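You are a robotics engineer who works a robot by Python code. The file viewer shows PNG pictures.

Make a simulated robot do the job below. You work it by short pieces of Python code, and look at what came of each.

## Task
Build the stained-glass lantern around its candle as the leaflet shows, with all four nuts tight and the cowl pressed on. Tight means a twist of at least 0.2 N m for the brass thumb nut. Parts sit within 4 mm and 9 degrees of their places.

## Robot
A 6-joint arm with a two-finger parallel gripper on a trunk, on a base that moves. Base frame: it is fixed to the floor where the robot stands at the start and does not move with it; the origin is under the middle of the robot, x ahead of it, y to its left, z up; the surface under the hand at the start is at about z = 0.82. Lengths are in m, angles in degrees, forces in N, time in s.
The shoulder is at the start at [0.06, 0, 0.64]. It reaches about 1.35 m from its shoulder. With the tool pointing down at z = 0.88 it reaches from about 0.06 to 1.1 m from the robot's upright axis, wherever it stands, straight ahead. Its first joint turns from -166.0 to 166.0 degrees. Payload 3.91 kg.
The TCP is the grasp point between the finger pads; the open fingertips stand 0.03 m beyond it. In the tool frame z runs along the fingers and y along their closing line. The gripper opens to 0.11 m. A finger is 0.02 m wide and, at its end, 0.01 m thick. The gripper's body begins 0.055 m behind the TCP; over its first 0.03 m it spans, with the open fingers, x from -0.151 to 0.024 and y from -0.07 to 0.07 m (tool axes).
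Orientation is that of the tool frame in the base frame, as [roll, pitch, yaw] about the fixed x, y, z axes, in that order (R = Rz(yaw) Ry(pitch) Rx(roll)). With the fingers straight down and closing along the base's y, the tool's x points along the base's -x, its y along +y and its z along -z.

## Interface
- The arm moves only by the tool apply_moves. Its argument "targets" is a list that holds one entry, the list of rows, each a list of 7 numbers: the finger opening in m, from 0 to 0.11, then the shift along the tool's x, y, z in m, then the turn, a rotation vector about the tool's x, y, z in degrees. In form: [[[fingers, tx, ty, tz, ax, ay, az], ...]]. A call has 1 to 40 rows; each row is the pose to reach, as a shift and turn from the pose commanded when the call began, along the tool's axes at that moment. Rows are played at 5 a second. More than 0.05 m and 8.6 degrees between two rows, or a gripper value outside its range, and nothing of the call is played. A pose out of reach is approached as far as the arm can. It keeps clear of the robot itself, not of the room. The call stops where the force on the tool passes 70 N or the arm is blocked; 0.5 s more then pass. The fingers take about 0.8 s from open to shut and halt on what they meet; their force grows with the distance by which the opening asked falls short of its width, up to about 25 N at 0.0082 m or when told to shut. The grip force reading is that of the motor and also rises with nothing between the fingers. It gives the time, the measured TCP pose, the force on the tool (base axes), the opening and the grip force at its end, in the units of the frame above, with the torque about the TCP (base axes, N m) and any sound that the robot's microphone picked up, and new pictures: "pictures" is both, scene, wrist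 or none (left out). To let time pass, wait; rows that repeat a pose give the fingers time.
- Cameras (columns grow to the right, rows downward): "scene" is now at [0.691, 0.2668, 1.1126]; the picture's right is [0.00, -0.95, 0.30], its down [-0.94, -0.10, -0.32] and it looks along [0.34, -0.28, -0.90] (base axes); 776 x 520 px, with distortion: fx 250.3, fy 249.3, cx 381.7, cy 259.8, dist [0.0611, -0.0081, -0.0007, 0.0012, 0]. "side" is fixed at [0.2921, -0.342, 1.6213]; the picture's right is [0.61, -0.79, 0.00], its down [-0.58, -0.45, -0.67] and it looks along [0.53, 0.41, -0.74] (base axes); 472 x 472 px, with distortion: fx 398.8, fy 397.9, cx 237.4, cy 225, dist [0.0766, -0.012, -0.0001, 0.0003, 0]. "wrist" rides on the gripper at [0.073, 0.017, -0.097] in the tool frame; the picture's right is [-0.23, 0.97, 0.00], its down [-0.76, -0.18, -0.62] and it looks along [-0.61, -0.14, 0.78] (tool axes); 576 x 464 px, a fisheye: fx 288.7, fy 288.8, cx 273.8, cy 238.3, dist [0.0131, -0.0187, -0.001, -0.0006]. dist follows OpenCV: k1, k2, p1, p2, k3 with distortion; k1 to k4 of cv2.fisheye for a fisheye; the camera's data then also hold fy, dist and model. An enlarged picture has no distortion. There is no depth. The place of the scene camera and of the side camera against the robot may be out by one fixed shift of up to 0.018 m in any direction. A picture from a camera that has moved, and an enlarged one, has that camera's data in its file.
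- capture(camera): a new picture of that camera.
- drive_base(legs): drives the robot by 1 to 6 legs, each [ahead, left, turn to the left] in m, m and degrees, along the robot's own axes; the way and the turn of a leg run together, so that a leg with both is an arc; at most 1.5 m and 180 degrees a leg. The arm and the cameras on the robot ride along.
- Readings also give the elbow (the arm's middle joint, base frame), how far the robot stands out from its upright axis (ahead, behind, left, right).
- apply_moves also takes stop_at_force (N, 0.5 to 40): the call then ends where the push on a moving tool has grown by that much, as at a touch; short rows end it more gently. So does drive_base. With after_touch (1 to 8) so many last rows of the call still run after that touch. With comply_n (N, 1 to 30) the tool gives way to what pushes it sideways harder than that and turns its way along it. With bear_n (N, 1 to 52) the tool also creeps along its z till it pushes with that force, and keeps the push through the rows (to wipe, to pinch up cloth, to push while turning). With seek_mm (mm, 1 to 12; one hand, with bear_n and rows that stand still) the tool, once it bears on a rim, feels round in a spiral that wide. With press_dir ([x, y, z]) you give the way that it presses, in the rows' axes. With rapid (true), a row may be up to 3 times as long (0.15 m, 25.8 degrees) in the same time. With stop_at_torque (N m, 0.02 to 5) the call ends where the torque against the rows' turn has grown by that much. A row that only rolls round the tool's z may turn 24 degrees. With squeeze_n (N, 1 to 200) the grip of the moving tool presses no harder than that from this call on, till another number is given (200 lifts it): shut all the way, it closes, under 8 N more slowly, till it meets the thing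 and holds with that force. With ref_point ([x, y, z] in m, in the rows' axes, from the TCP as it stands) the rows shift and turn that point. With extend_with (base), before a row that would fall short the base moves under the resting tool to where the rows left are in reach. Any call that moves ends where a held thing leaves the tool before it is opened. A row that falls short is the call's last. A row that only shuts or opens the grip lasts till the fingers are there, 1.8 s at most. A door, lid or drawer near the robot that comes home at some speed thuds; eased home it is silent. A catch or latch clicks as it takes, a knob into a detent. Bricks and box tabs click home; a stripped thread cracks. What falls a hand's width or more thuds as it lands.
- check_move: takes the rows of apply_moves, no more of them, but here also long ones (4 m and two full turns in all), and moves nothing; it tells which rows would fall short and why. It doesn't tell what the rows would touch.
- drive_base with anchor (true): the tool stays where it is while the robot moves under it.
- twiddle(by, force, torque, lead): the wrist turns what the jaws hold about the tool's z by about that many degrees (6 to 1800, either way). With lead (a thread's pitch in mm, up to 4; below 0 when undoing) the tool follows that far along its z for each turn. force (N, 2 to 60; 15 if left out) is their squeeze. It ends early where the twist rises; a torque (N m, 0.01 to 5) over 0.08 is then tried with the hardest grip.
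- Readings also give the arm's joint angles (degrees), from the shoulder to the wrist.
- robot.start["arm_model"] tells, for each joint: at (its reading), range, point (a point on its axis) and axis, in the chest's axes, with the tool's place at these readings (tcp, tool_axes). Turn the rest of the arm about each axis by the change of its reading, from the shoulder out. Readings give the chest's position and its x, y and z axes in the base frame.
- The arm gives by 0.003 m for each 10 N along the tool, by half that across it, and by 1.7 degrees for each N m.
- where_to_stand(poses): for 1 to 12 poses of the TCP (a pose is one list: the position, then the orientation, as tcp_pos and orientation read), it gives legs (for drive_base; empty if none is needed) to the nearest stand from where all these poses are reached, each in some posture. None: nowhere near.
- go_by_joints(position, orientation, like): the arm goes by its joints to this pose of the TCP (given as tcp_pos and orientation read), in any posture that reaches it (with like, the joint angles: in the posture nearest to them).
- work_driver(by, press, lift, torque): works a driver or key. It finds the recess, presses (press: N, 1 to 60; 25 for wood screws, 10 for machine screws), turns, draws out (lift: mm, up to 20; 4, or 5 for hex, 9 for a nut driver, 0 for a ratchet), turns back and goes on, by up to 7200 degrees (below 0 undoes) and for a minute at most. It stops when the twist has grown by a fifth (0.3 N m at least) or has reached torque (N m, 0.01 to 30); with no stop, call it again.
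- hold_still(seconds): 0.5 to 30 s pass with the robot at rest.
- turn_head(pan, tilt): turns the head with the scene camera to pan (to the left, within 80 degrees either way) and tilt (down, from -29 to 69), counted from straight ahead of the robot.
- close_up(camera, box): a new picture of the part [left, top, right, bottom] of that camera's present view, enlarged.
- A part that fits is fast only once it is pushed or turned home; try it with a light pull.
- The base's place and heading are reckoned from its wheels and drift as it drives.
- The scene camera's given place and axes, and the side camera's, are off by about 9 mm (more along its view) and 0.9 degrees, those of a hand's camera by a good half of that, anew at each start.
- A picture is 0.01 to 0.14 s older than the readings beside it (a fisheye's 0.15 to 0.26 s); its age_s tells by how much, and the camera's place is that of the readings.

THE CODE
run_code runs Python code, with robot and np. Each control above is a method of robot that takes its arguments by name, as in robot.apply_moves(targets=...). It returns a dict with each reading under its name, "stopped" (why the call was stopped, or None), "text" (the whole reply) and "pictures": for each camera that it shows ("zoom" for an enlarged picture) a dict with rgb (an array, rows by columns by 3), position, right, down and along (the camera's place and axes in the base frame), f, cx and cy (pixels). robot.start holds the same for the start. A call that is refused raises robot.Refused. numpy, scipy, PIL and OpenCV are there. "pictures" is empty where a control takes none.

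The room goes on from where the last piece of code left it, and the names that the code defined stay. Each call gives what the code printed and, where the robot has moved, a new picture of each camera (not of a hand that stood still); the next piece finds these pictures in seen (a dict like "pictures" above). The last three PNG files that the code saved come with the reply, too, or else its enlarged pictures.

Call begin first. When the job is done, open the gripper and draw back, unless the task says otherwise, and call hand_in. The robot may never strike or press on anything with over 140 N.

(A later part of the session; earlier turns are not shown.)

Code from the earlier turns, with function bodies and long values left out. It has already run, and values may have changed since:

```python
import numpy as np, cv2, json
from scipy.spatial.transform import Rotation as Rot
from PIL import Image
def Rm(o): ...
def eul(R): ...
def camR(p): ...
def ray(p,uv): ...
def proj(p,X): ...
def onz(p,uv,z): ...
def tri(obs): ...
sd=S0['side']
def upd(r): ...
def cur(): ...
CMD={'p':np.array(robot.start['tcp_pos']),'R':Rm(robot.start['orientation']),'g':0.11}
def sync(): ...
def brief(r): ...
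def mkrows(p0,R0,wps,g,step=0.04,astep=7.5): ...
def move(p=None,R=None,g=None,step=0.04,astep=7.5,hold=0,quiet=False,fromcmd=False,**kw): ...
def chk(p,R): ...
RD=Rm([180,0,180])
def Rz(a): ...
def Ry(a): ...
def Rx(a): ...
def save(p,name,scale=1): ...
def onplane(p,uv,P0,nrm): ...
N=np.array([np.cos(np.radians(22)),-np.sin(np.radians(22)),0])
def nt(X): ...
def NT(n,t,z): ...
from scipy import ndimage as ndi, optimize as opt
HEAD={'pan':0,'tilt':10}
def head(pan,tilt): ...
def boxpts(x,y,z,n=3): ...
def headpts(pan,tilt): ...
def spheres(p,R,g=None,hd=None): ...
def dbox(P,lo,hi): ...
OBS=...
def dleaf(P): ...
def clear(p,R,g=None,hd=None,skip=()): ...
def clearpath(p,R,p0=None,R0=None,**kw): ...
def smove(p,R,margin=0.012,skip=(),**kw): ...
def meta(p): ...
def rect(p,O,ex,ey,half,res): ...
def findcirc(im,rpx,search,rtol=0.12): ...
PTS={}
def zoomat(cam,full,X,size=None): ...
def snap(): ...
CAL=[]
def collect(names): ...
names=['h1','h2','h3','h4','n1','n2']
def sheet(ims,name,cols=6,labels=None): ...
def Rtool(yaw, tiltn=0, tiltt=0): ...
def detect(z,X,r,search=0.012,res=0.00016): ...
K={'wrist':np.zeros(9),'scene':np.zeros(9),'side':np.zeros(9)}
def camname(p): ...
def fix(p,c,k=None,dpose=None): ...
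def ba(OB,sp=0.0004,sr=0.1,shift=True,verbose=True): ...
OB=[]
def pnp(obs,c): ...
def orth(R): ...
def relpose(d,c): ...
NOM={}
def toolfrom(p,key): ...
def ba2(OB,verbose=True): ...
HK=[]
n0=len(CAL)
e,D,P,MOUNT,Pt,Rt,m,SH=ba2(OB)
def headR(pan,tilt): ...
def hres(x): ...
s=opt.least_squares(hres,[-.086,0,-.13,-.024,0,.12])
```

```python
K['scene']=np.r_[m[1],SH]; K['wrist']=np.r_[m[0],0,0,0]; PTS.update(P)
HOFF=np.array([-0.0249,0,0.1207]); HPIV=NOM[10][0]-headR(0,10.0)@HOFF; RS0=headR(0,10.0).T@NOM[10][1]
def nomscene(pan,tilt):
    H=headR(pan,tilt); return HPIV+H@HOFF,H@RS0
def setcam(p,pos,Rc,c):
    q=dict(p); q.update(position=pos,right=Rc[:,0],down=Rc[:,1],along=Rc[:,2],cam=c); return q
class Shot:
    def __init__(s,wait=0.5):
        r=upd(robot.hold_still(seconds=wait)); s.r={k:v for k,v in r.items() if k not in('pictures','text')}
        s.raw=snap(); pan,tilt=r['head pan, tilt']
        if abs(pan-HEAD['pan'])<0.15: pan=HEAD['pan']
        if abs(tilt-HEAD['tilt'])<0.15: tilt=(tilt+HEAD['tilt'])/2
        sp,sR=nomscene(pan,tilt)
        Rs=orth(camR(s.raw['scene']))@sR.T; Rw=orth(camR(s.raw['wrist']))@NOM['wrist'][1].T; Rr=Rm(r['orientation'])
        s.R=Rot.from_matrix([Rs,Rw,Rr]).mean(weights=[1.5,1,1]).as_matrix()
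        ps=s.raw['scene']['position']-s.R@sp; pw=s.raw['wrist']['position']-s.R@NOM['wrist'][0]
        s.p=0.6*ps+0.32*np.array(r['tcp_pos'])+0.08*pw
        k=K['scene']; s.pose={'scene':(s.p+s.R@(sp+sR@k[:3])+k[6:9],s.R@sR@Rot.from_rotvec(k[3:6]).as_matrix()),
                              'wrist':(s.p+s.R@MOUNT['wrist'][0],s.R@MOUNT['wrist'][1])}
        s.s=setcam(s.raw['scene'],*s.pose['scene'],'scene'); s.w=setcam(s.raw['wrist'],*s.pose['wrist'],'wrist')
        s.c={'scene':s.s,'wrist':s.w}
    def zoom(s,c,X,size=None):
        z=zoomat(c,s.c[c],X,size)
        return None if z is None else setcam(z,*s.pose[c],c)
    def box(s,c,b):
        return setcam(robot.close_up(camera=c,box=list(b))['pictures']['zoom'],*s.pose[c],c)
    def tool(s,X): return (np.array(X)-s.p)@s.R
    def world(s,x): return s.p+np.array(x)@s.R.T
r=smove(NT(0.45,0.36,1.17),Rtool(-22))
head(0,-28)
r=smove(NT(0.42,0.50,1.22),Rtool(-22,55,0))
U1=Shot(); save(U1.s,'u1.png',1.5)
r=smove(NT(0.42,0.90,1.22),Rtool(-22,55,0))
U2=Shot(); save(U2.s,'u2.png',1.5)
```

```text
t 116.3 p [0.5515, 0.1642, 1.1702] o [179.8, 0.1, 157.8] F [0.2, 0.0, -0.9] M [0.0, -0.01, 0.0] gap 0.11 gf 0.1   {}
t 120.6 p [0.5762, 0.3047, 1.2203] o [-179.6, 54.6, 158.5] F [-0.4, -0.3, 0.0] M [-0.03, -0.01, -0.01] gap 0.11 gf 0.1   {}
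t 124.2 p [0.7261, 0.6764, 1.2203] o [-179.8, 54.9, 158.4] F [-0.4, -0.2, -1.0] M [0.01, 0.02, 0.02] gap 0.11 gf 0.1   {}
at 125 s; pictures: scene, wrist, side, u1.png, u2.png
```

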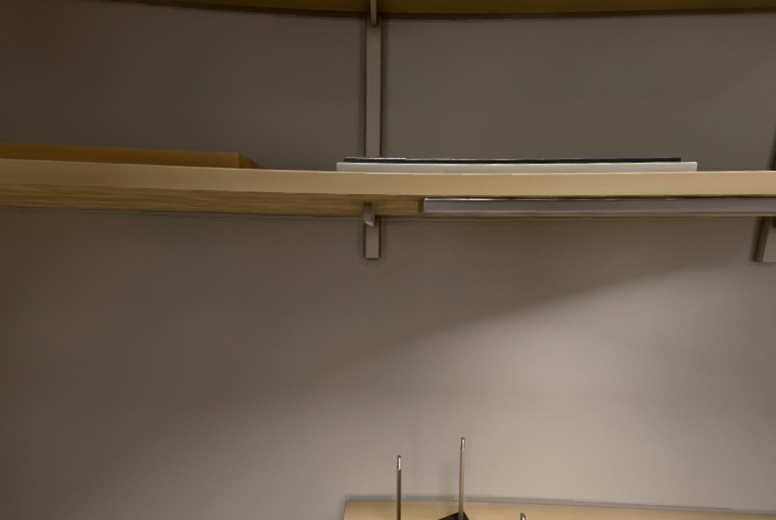

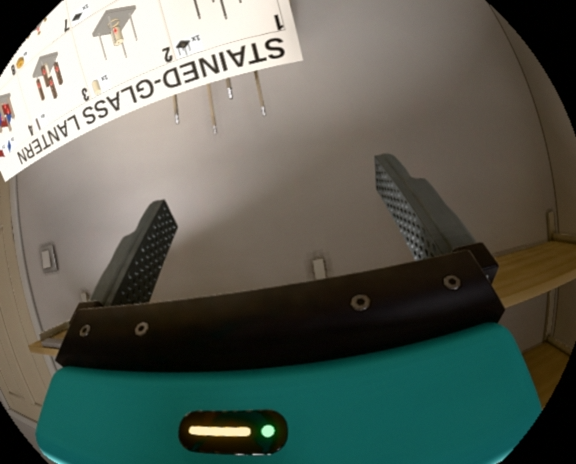

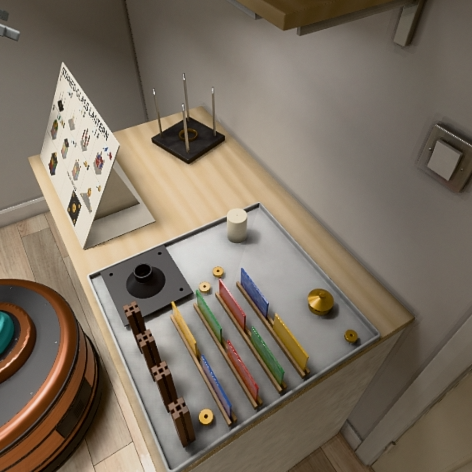

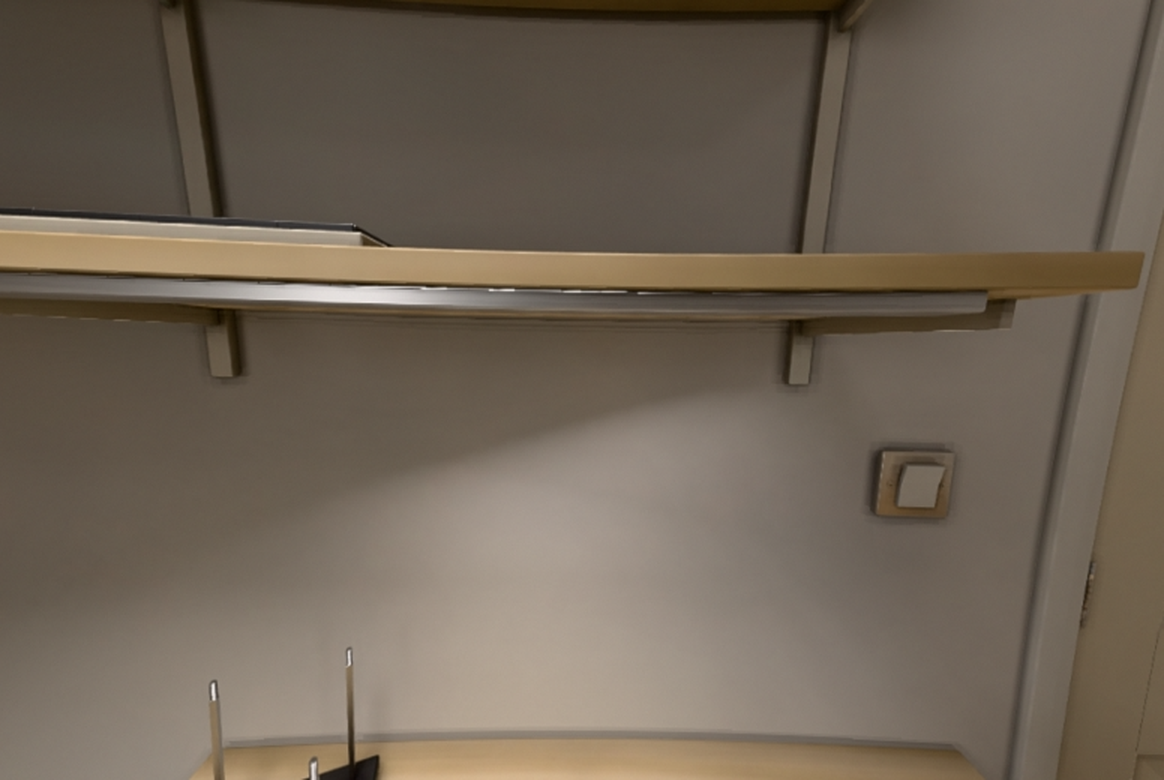

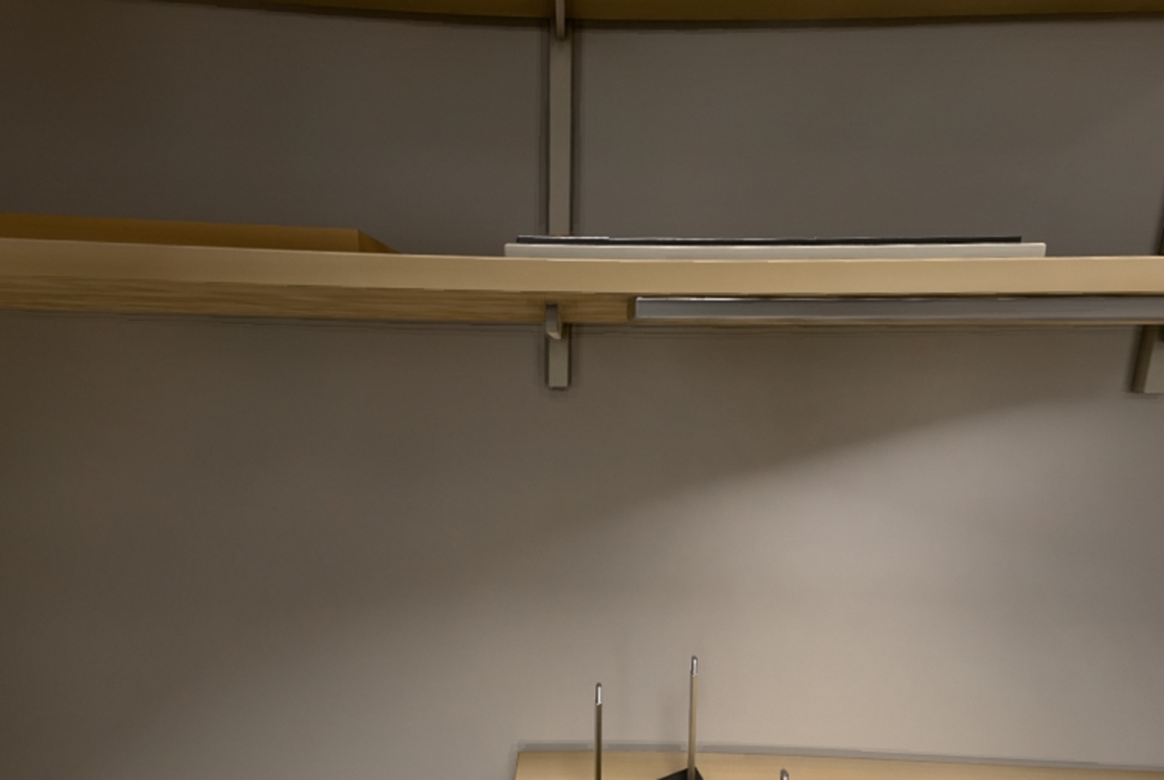

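```python
a=lambda *x:np.array(x)/1.5
for n,u,v in [('rail',a(223,376),a(558,387)),('railR',a(798,384),a(1155,392)),('book',a(360,233),a(1045,244)),('rodL',a(213,681),a(598,683)),('rodB',a(349,647),a(694,656)),('rodR',a(314,758),a(785,770)),('tbl',a(226,748),a(519,752))]:
    X,e_=tri([(U1.s,u),(U2.s,v)]); print(n,X,nt(X),e_)
for nn in (0.70,0.72,0.74,0.76):
    print(nn,[nt(onplane(c,u,nn*N,N)) for c,u in[(U1.s,a(1138,288)),(U1.s,a(984,312)),(U2.s,a(636,318)),(U2.s,a(636,293)),(U2.s,a(552,334))]])
print(nt(onplane(U1.s,a(218,324),0.95*N,N)),nt(onplane(U2.s,a(700,325),0.96*N,N)))
# re-register the side camera to the present odometry frame
print(nt(tri([(U1.s,a(1138,288)),(sd,(283,31))])[0]),meta(seen['side'])['position'])
```

```text
rail [1.2152 0.5033 1.319 ] [0.9382 0.9218 1.319 ] [0.2339 0.2339]
railR [ 0.9609 -0.1477  1.321 ] [0.9463 0.223  1.321 ] [0.9112 0.9112]
book [0.8964 0.3191 1.4309] [0.7116 0.6317 1.4309] [0.2879 0.2879]
rodL [1.1104 0.4918 1.009 ] [0.8453 0.8719 1.009 ] [0.4564 0.4564]
rodB [1.1023 0.3716 1.0102] [0.8829 0.7575 1.0102] [0.0959 0.0959]
rodR [0.9821 0.378  1.0103] [0.769  0.7184 1.0103] [0.457 0.457]
tbl [1.2512 0.5421 0.8004] [0.957  0.9714 0.8004] [0.2886 0.2886]
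0.7 [array([0.7   , 0.198 , 1.4005]), array([0.7   , 0.2729, 1.3878]), array([0.7   , 0.8662, 1.3876]), array([0.7   , 0.8667, 1.4023]), array([0.7   , 0.9168, 1.3774])]
0.72 [array([0.72  , 0.1711, 1.4033]), array([0.72  , 0.2526, 1.3894]), array([0.72  , 0.8629, 1.3891]), array([0.72  , 0.8635, 1.4051]), array([0.72  , 0.9179, 1.378 ])]
0.74 [array([0.74  , 0.1443, 1.4061]), array([0.74  , 0.2324, 1.3911]), array([0.74  , 0.8596, 1.3907]), array([0.74  , 0.8603, 1.4079]), array([0.74  , 0.919 , 1.3787])]
0.76 [array([0.76  , 0.1174, 1.4088]), array([0.76  , 0.2121, 1.3927]), array([0.76  , 0.8563, 1.3922]), array([0.76  , 0.8571, 1.4107]), array([0.76  , 0.9201, 1.3793])]
[0.95   0.9315 1.3805] [0.96   0.7419 1.3995]
[0.7004 0.2019 1.4071] [ 0.2921 -0.3421  1.6213]
at 125 s; pictures: none, as the robot has not moved
```

```python
OBS['shelf']=([0.695,0.19,1.400],[1.0,1.8,1.45]); OBS['led']=([0.705,0.25,1.387],[0.76,0.87,1.45]); OBS['bracket']=([0.72,0.912,1.376],[1,0.932,1.45]); OBS['wall']=([0.95,-1,0],[1.2,2,2])
OBS['rods']=([0.72,0.71,0.8],[0.89,0.88,1.011]); OBS['table']=([0.345,-0.05,0],[1,1.0,0.822])
r=smove(NT(0.42,0.45,1.22),Rtool(-22,30,0),quiet=True)
head(0,10)
r=smove(NT(0.50,0.36,1.12),Rtool(-22-90),quiet=True)
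r=smove(NT(0.68,0.42,1.09),Rtool(-22-90),quiet=True)
r=smove(NT(0.74,0.80,1.08),Rtool(-22-90))
print(clear(*cur()))
L1=Shot(); save(L1.s,'u1.png',1.5); save(L1.w,'u2.png',2)
```

```text
t 138.0 p [0.9872, 0.4613, 1.0841] o [179.9, -0.2, 67.6] F [-0.2, 0.1, -0.1] M [0.02, -0.03, 0.04] gap 0.11 gf 0.1   {}
[(0.043, 'wrist', 'led'), (0.043, 'fore', 'led'), (0.043, 'fing', 'rods')]
at 139 s; pictures: scene, wrist, side, u1.png, u2.png
```

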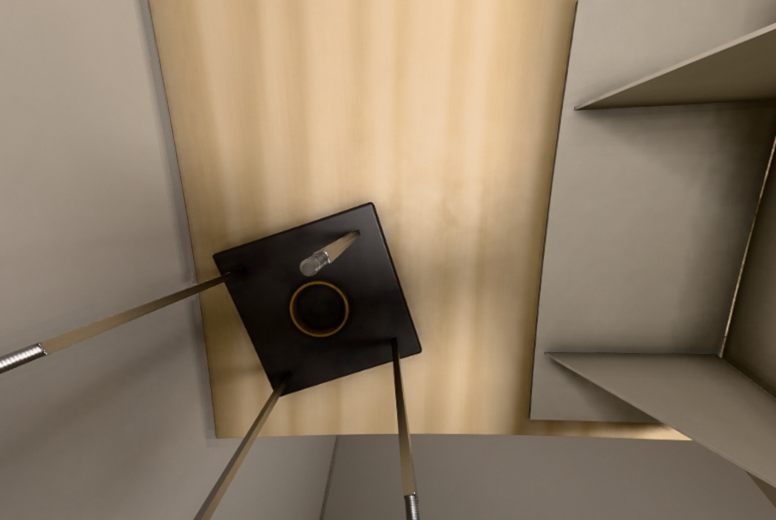

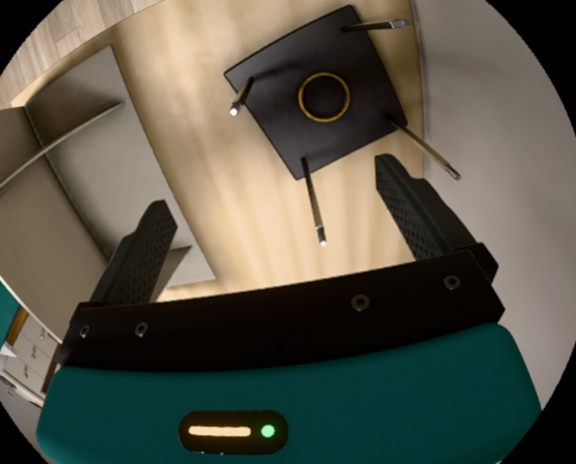

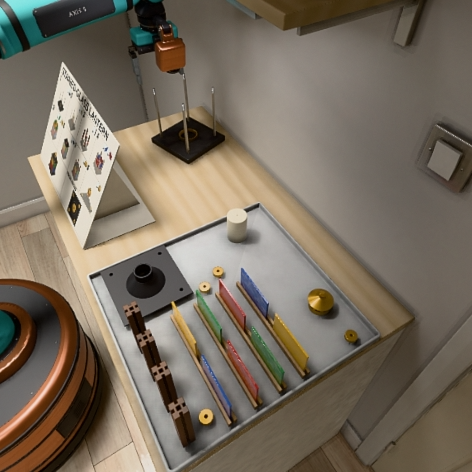

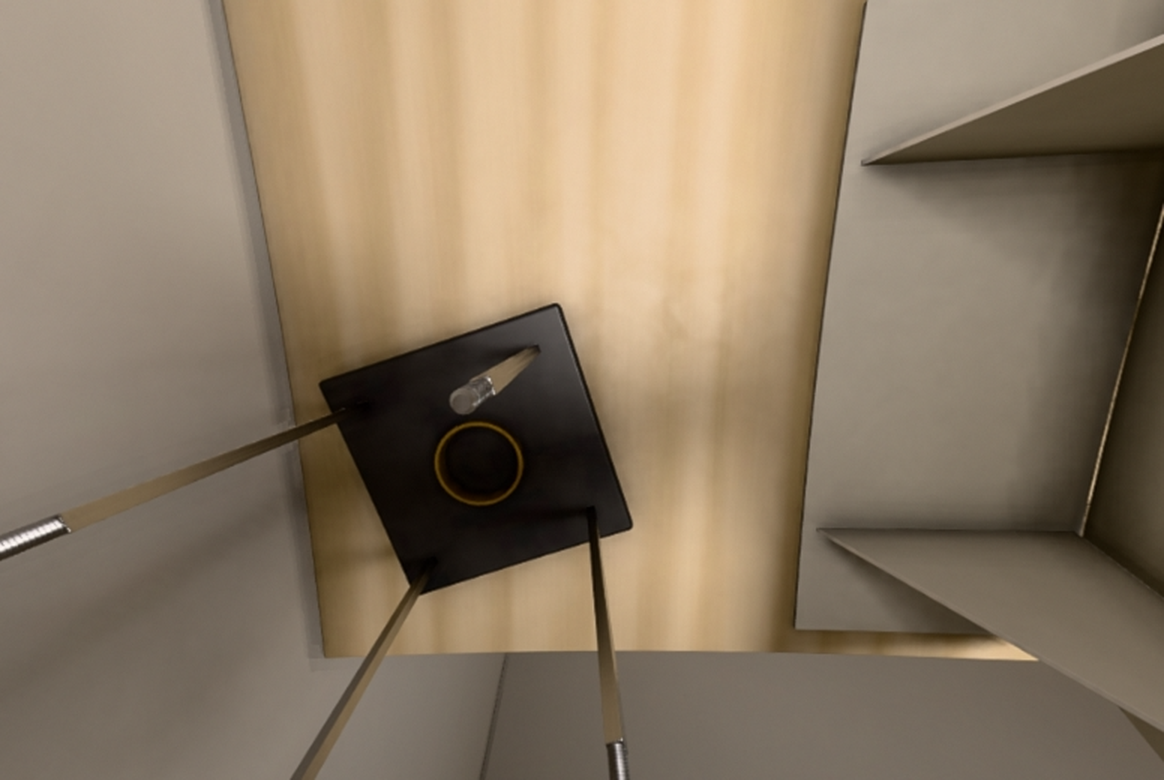

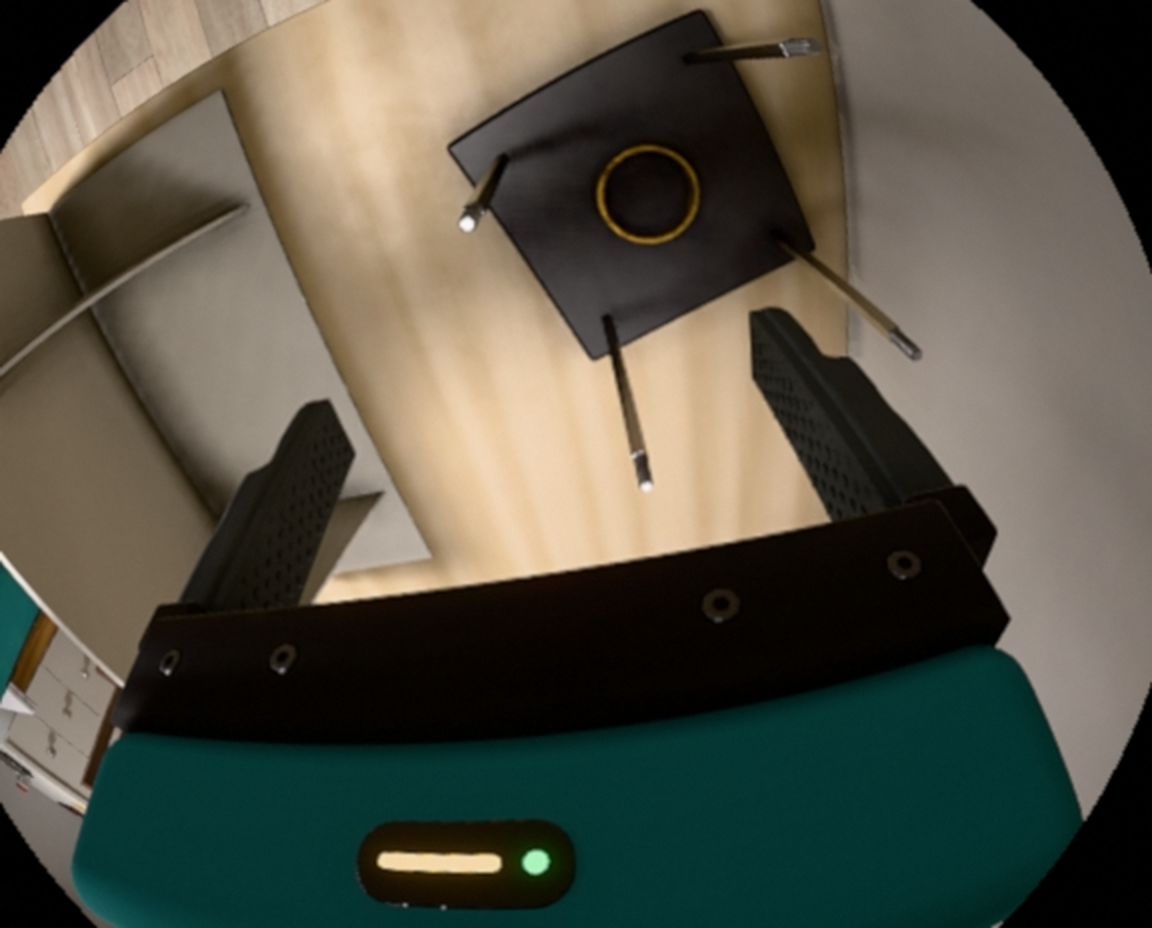

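```python
for n,u,v in [('ring',(479,463),(648,194)),('cFR',(556,305),(596,357)),('cFL',(631,527),(449,148)),('cBR',(320,385),(814,246)),('cBL',(421,593),(700,11)),('tip',(463,401),(646,486)),('foot',(797,629),(221,91)),('gus',(819,530),(245,207)),('gus2',(864,162),(382,492))]:
    X,e_=tri([(L1.s,np.array(u)/1.5),(L1.w,np.array(v)/2)]); print(n,X,nt(X),e_)
print([nt(onz(L1.s,np.array(u)/1.5,0.82)) for u in [(325,656),(224,0),(270,280),(865,3)]])
z1=L1.zoom('scene',[0.982,0.378,0.99]); z2=L1.zoom('scene',[1.046,0.435,0.84]); z3=L1.zoom('wrist',[0.982,0.378,0.99])
```

```text
ring [1.0454 0.4363 0.8498] [0.8059 0.7961 0.8498] [0.5014 0.5014]
cFR [0.9592 0.3576 0.8355] [0.7554 0.6909 0.8355] [0.4271 0.4271]
cFL [0.9677 0.523  0.8405] [0.7013 0.8474 0.8405] [0.0421 0.0421]
cBR [1.1239 0.3497 0.8388] [0.9111 0.7453 0.8388] [0.5098 0.5098]
cBL [1.131  0.5144 0.8386] [0.8559 0.9007 0.8386] [1.2151 1.2151]
tip [0.9815 0.3797 1.0094] [0.7678 0.7198 1.0094] [0.252 0.252]
foot [0.8796 0.6565 0.8255] [0.5696 0.9382 0.8255] [0.4795 0.4795]
gus [0.838  0.5852 0.824 ] [0.5578 0.8565 0.824 ] [0.9721 0.9721]
gus2 [0.7446 0.3493 0.8195] [0.5595 0.6029 0.8195] [0.4065 0.4065]
[array([0.9405, 0.9687, 0.82  ]), array([0.9471, 0.5219, 0.82  ]), array([0.9477, 0.6767, 0.82  ]), array([0.575 , 0.5207, 0.82  ])]
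at 139 s; pictures: 396_zoom.png, 397_zoom.png, 398_zoom.png
```

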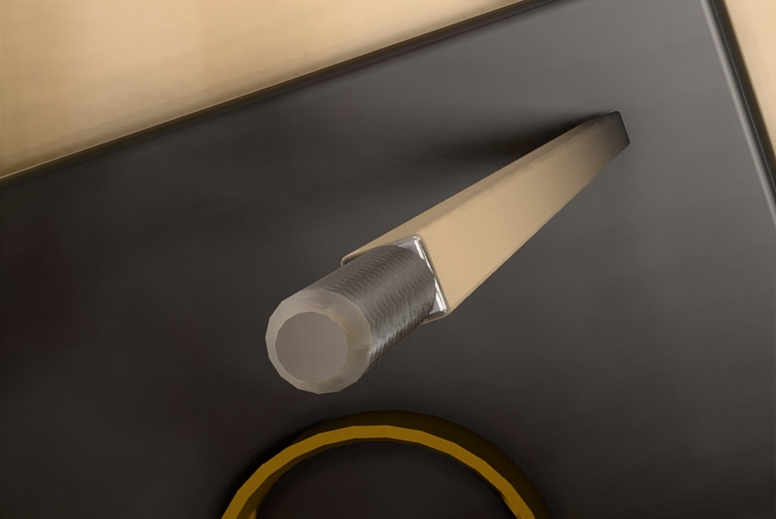

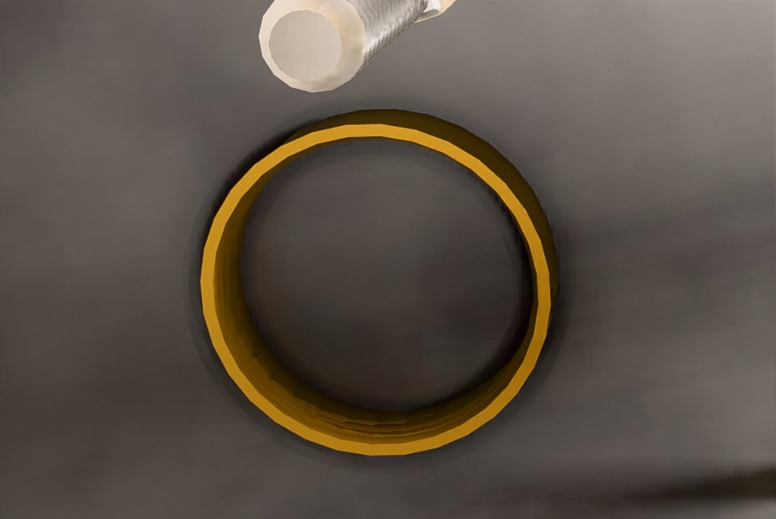

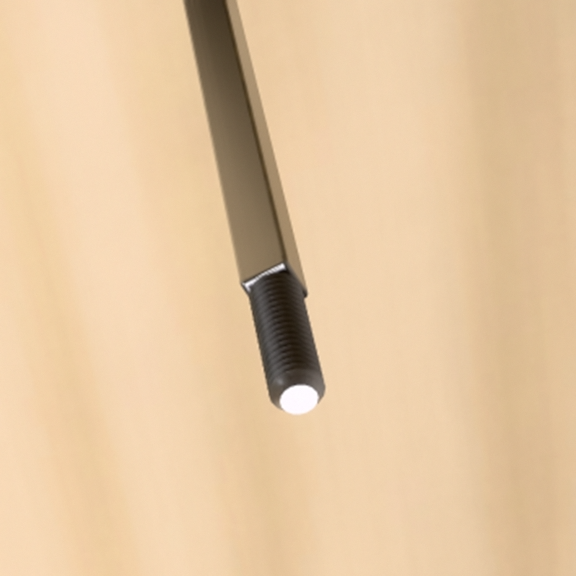

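```python
def rest(t=0.5):
    return upd(robot.hold_still(seconds=t))
def goto(p,R,tol=0.0007,atol=0.2,n=2,check=True,skip=(),margin=0.012,**kw):
    p=np.array(p,float)
    r=smove(p,R,skip=skip,margin=margin,quiet=True,hold=2,**kw) if check else move(p,R,quiet=True,hold=2,**kw)
    for i in range(n):
        if r['stopped']: break
        pc,Rc=cur()
        if np.linalg.norm(pc-p)<tol and np.degrees(Rot.from_matrix(Rc.T@R).magnitude())<atol: break
        r=move(p,R,quiet=True,hold=2)
    brief(r); return r
def Ryaw(y): return Rz(y)@RD
def setg(g,**kw):
    r=upd(robot.apply_moves(targets=[[[g,0,0,0,0,0,0]]*3],**kw)); CMD['g']=g; brief(r); return r
FR=np.array([0.9818,0.379,1.01])
r=goto([FR[0],FR[1],1.06],Ryaw(-93.3),g=0.04)
s=Shot(); print(s.p,eul(s.R))
zs=s.zoom('scene',FR); zw=s.zoom('wrist',FR)
print(proj(zw,FR), proj(zw,s.world([0,0.02,0.03])), proj(zw,s.world([0,-0.02,0.03])))
```

```text
t 141.1 p [0.9823, 0.3799, 1.0604] o [179.8, 0.2, 86.9] F [0.3, 0.1, 0.8] M [0.0, -0.02, 0.03] gap 0.0405 gf 0.0   {'mean force': [0.26, 0.13, 0.3]}
[0.9818 0.3796 1.0597] [179.8869   0.1589  86.946 ]
[295.3938 303.8326] [583.7527 369.1996] [ 13.3472 484.338 ]
at 142 s; pictures: scene, wrist, side, 405_zoom.png
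```

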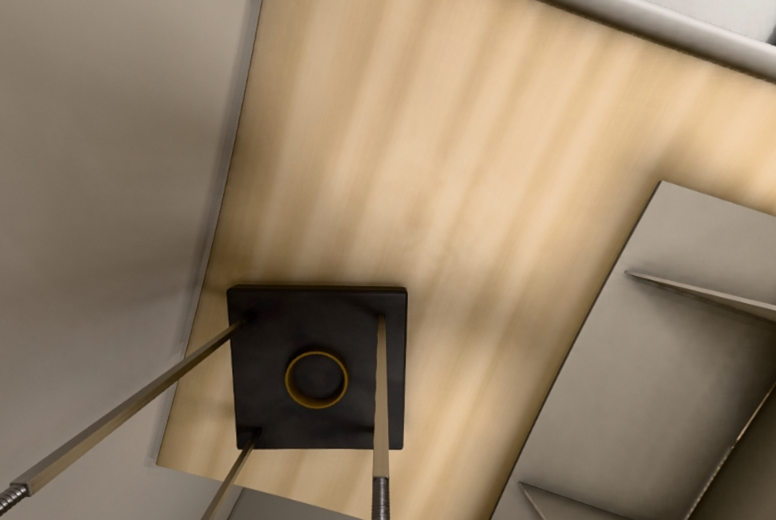

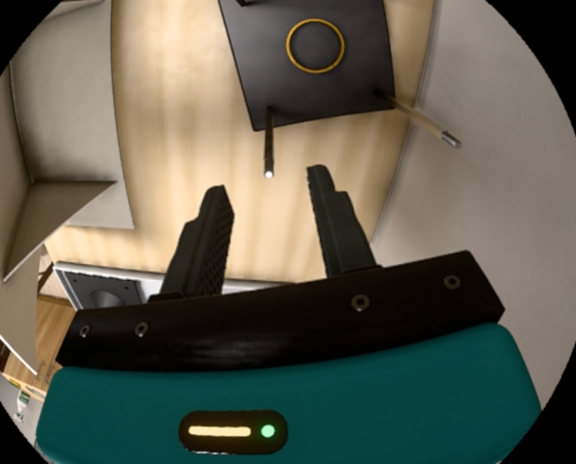

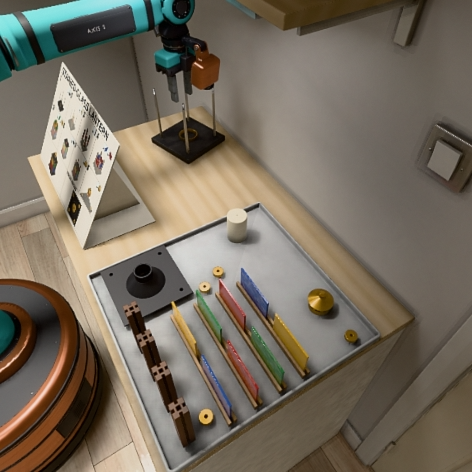

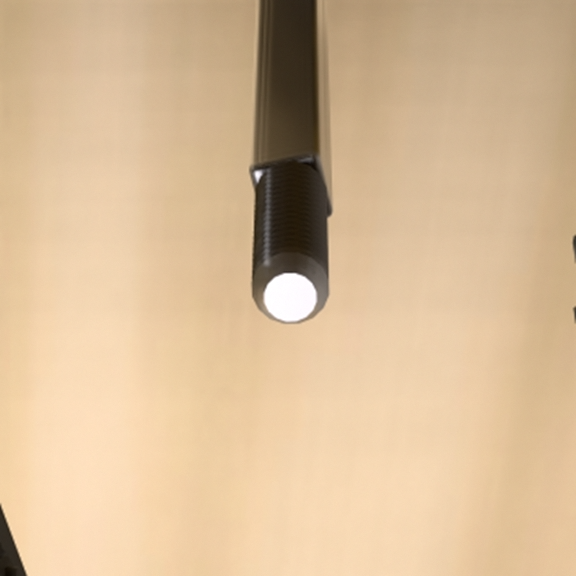

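```python
BASE0=(np.array([1.0452,0.4363]),-3.1)
def draw(p,polys,name=None,scale=1.5,color=(0,255,0),closed=True,gamma=1.0):
    im=np.clip((p['rgb']/255.)**gamma*255,0,255).astype(np.uint8)
    im=cv2.resize(im,None,fx=scale,fy=scale,interpolation=cv2.INTER_CUBIC)
    for P_ in polys:
        col=color
        if isinstance(P_,tuple): P_,col=P_
        uv=(np.atleast_2d(proj(p,P_))+0.5)*scale-0.5
        if np.abs(uv).max()>2e4: continue
        if len(uv)==1: cv2.drawMarker(im,tuple(np.round(uv[0]).astype(int)),col,cv2.MARKER_CROSS,9,1)
        else: cv2.polylines(im,[np.round(uv*16).astype(np.int32)],closed,col,1,cv2.LINE_AA,4)
    if name: Image.fromarray(im).save(name)
    return im
z=s.box('wrist',[190,130,350,290]); g=s.r['finger_gap']/2
draw(z,[s.world([[-.01,sg*g,0.03],[.01,sg*g,0.03],[.01,sg*g,-0.02],[-.01,sg*g,-0.02]]) for sg in(1,-1)],'u1.png',2,gamma=0.5); print(g)
```

```text
0.02025
at 142 s; pictures: u1.png
```

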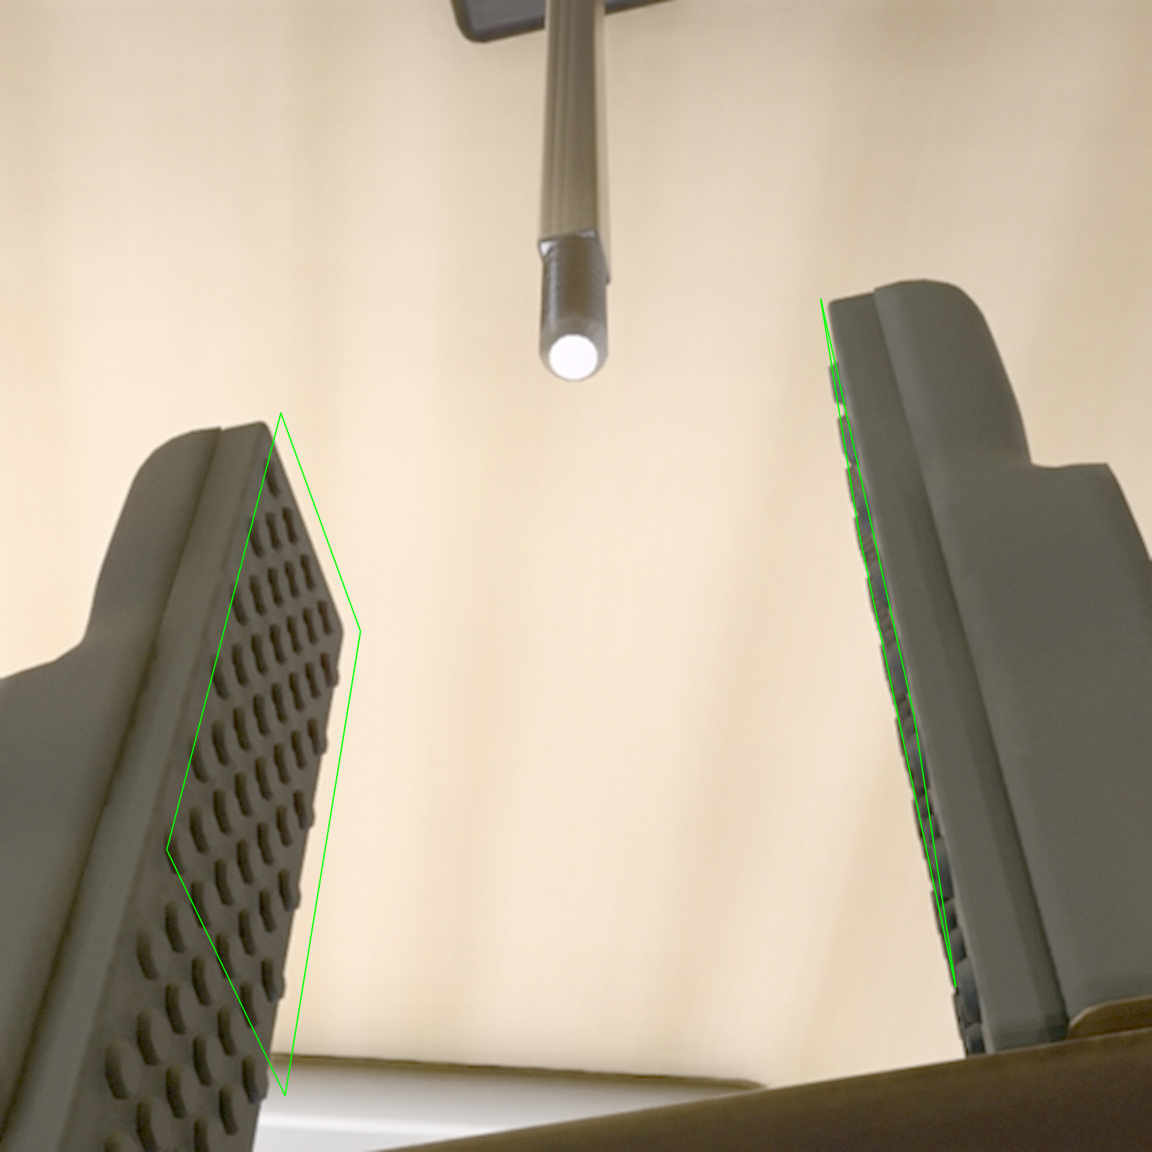

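```python
r=move([0.9818,0.3795,0.968],Ryaw(-93.1),step=0.015,stop_at_force=6,hold=2)
r=setg(0.0)
r=rest(0.6); brief(r); print(r['text'])
dirn=NT(0.73,0.57,0)[:2]-BASE0[0]; print(dirn); dirn=np.r_[dirn/np.linalg.norm(dirn),0]
p,R=cur()
r=move(p+dirn*0.012,R,step=0.001,stop_at_force=16,hold=2)
r=rest(0.5); brief(r)
```

```text
t 145.9 p [0.9815, 0.3796, 0.9671] o [-179.6, -0.1, 87.0] F [-0.9, -0.1, 0.3] M [0.01, 0.02, -0.01] gap 0.0405 gf 0.1   {'mean force': [-0.27, -0.34, -0.41]}
t 147.1 p [0.9818, 0.3795, 0.9668] o [179.9, -0.1, 86.7] F [1.3, -0.4, 0.1] M [0.08, -0.18, -0.15] gap 0.0059 gf 24.9   {'mean force': [0.81, -0.07, 0.24]}
t 147.7 p [0.9818, 0.3795, 0.9668] o [179.9, -0.1, 86.7] F [1.6, -0.1, -0.6] M [-0.07, -0.28, -0.09] gap 0.0059 gf 24.8   {'mean force': [1.06, -0.4, -0.04]}
clock: 147.7
tcp_pos: [0.9818, 0.3795, 0.9668]
orientation: [179.9, -0.1, 86.7]
wrist_force: [1.6, -0.1, -0.6]
mean force: [1.06, -0.4, -0.04]
moment: [-0.07, -0.28, -0.09]
finger_gap: 0.0059
grasp_force: 24.8
joint angles: [-7.2, 13.3, 0.0, 84.7, 0.2, 81.9, 77.7]
elbow: [0.446, 0.5255, 1.2076]
robot x, y, heading: [0.2165, 0.5983, -22.8]
stands out: [0.861, 0.305, 0.305, 0.305]
chest position: [0.277, 0.5735, 0.6392]
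chest axes: [[0.922, -0.3872, -0.0042], [0.3872, 0.922, -0.0004], [0.004, -0.0013, 1.0]]
head pan, tilt: [0.0, 9.9]
[-0.1548 -0.1813]
t 150.7 p [0.9745, 0.3717, 0.9686] o [180.0, -0.2, 87.2] F [1.2, 5.2, 0.0] M [0.37, -1.41, 0.08] gap 0.0052 gf 25.6   {'mean force': [1.92, 5.83, 2.2]}
t 151.2 p [0.9743, 0.3703, 0.9672] o [-179.9, -0.2, 87.1] F [-10.1, 4.7, 9.4] M [0.18, -0.51, 0.11] gap 0.0058 gf 25.3   {'mean force': [-0.46, 3.79, 2.85]}
at 151 s; pictures: scene, wrist, side
```

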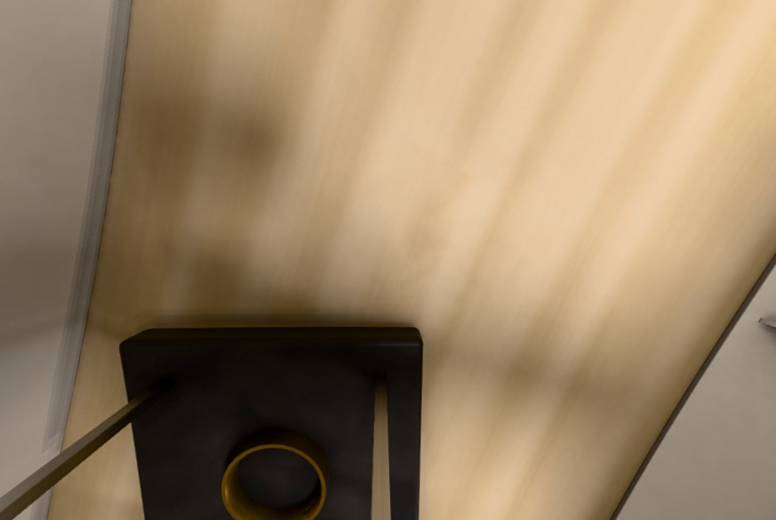

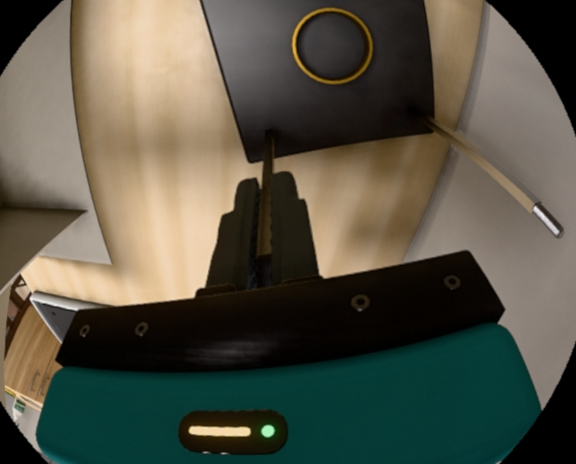

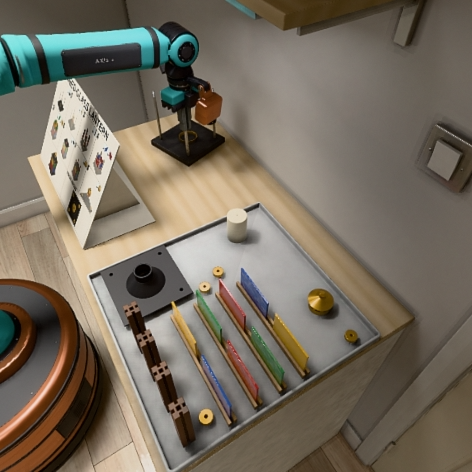

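```python
for i in range(3): brief(rest(0.5))
s=Shot()
X,e_=tri([(s.s,(274,497)),(s.w,(333,46))]); print(X,e_)
print(onz(s.w,(333,46),0.85), onz(s.s,[(121,345),(422,344)],0.84))
```

```text
t 151.8 p [0.9742, 0.3702, 0.9672] o [180.0, -0.2, 87.1] F [-1.1, 2.4, -0.2] M [0.15, -0.52, 0.09] gap 0.0059 gf 25.2   {'mean force': [-2.17, 2.14, 1.55]}
t 152.3 p [0.9742, 0.3702, 0.9672] o [180.0, -0.2, 87.1] F [-1.8, 2.5, 0.7] M [-0.3, -0.71, 0.06] gap 0.0059 gf 24.8   {'mean force': [-2.66, 2.48, 1.4]}
t 152.8 p [0.9742, 0.3701, 0.9672] o [-180.0, -0.2, 87.3] F [-1.8, 2.2, 2.0] M [-0.07, -0.15, 0.1] gap 0.0059 gf 25.5   {'mean force': [-2.74, 1.99, 1.62]}
[1.0355 0.429  0.8553] [0.0485 0.0485]
[1.0366 0.4288 0.85  ] [[1.1162 0.3434 0.84  ]
 [0.9498 0.3515 0.84  ]]
at 153 s; pictures: scene, wrist, side
```

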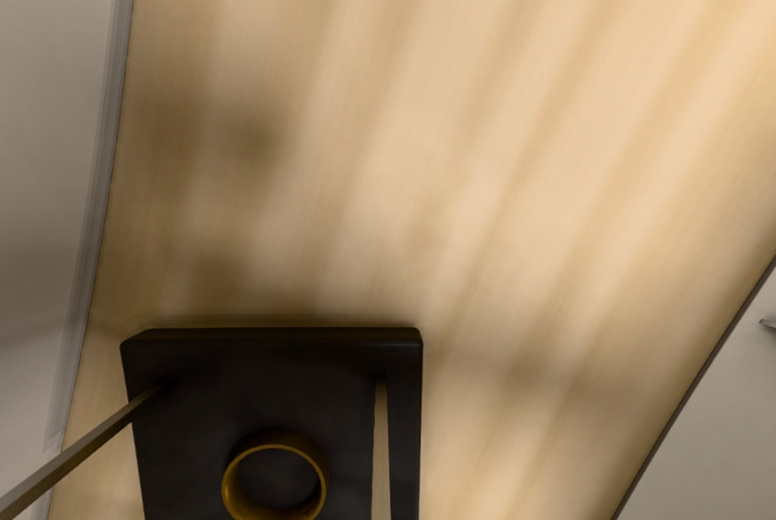

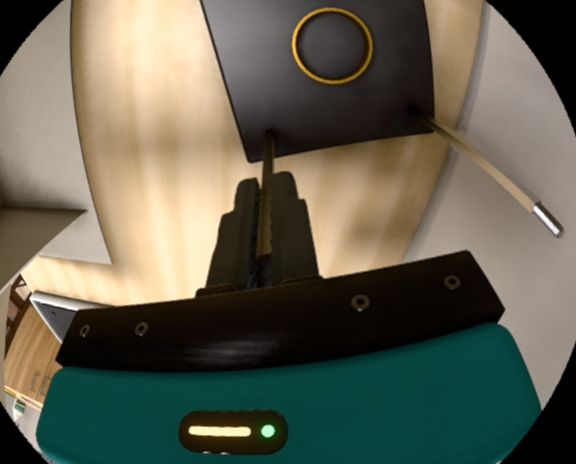

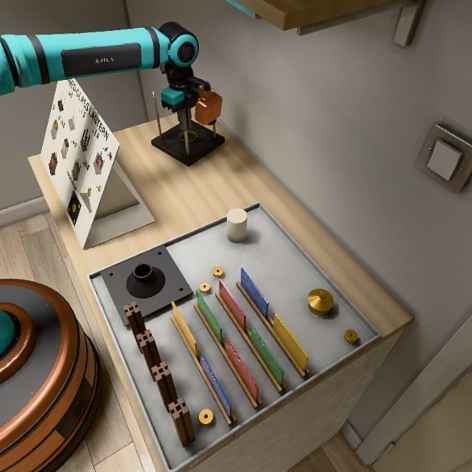

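```python
p,R=cur()
tgt=p+np.r_[NT(0.73,0.57,0)[:2]-np.array([1.0366,0.4288]),0]; tgt[2]=0.9672
print(clearpath(tgt,Ryaw(-93.1),skip=('rods',)))
for k_ in (1,2,3):
    r=move(p+(tgt-p)*k_/3,Ryaw(-93.1),step=0.004,stop_at_force=25,hold=1)
    if r['stopped']: break
brief(rest(0.8))
```

```text
(0.043, 'fore', 'leaflet', np.float64(1.0))
t 157.6 p [0.9259, 0.3129, 0.9674] o [179.9, 0.1, 86.9] F [6.2, 5.6, 1.0] M [-0.28, 0.46, 0.04] gap 0.0059 gf 24.7   {}
t 162.1 p [0.8769, 0.2551, 0.9662] o [179.9, 0.1, 86.9] F [7.4, 7.5, 0.0] M [0.08, -0.25, 0.05] gap 0.0056 gf 25.1   {}
t 166.8 p [0.8253, 0.1953, 0.9672] o [180.0, -0.1, 86.8] F [4.4, 5.2, -3.9] M [-0.39, -0.44, -0.01] gap 0.0056 gf 25.0   {}
t 167.6 p [0.8251, 0.195, 0.9672] o [180.0, -0.1, 86.8] F [1.9, 3.7, -2.9] M [-0.45, -0.19, 0.0] gap 0.0059 gf 25.0   {'mean force': [2.16, 5.36, -1.52]}
at 168 s; pictures: scene, wrist, side
```

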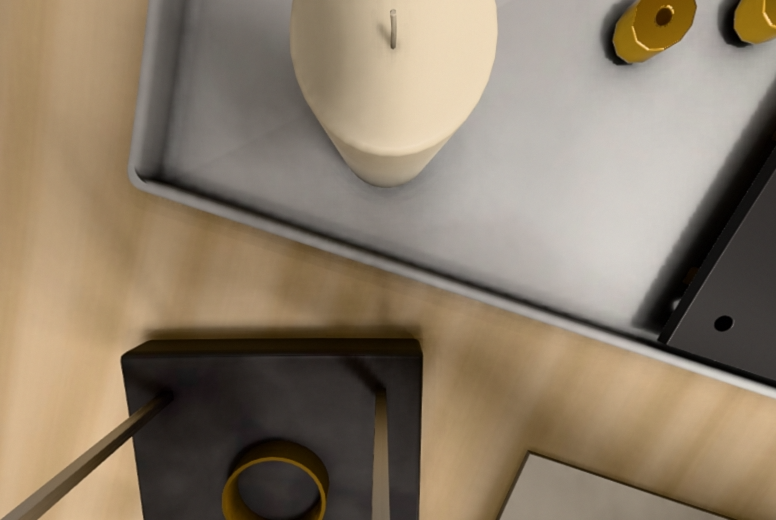

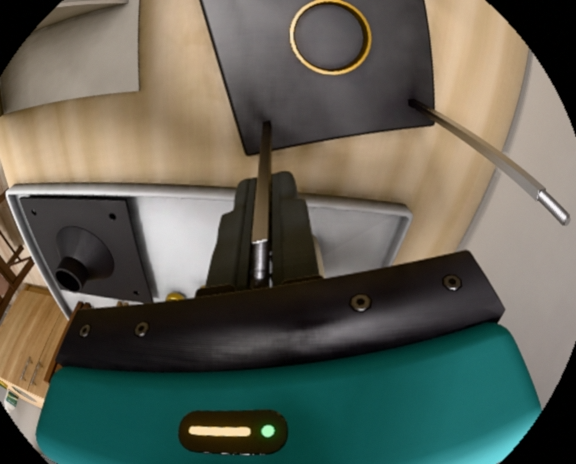

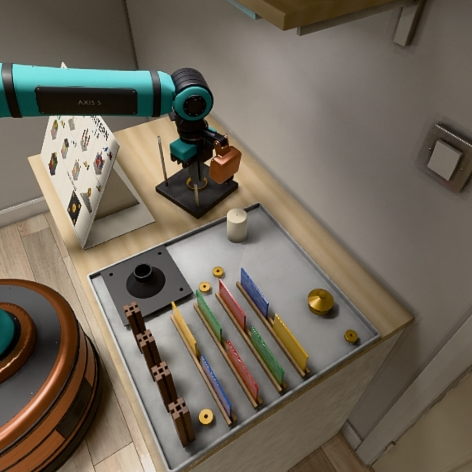

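```python
p,R=cur()
r=move(p-dirn*0.0015,R,hold=2)
r=setg(0.04)
p,R=cur()
r=move([p[0],p[1],1.07],R,step=0.02,stop_at_force=8)
OBS['rods']=([0.645,0.485,0.8],[0.815,0.655,1.011])
r=goto([0.885,0.29,1.10],Ryaw(-93.1),g=0.11)
s=Shot(); save(s.s,'u1.png',1.5); save(s.w,'u2.png',2)
```

```text
t 168.2 p [0.8276, 0.1954, 0.966] o [180.0, -0.1, 86.8] F [-1.2, 3.3, -0.9] M [0.32, 0.02, 0.04] gap 0.0057 gf 24.9   {'mean force': [0.65, 2.71, -2.18]}
t 170.1 p [0.8266, 0.196, 0.9682] o [-179.4, -0.3, 86.7] F [0.3, 0.3, -0.5] M [-0.02, 0.01, 0.02] gap 0.0397 gf 0.0   {'mean force': [0.08, 0.37, -0.7]}
t 174.7 p [0.8261, 0.1961, 1.0682] o [-179.5, -0.3, 86.7] F [-0.1, -0.2, 0.6] M [0.0, 0.02, -0.03] gap 0.0397 gf 0.0   {}
t 177.3 p [0.8848, 0.2901, 1.0998] o [179.8, -0.1, 86.9] F [-0.8, 0.4, -0.6] M [0.0, 0.04, 0.0] gap 0.1101 gf 0.1   {'mean force': [0.1, -0.16, -0.22]}
at 178 s; pictures: scene, wrist, side, u1.png, u2.png
```

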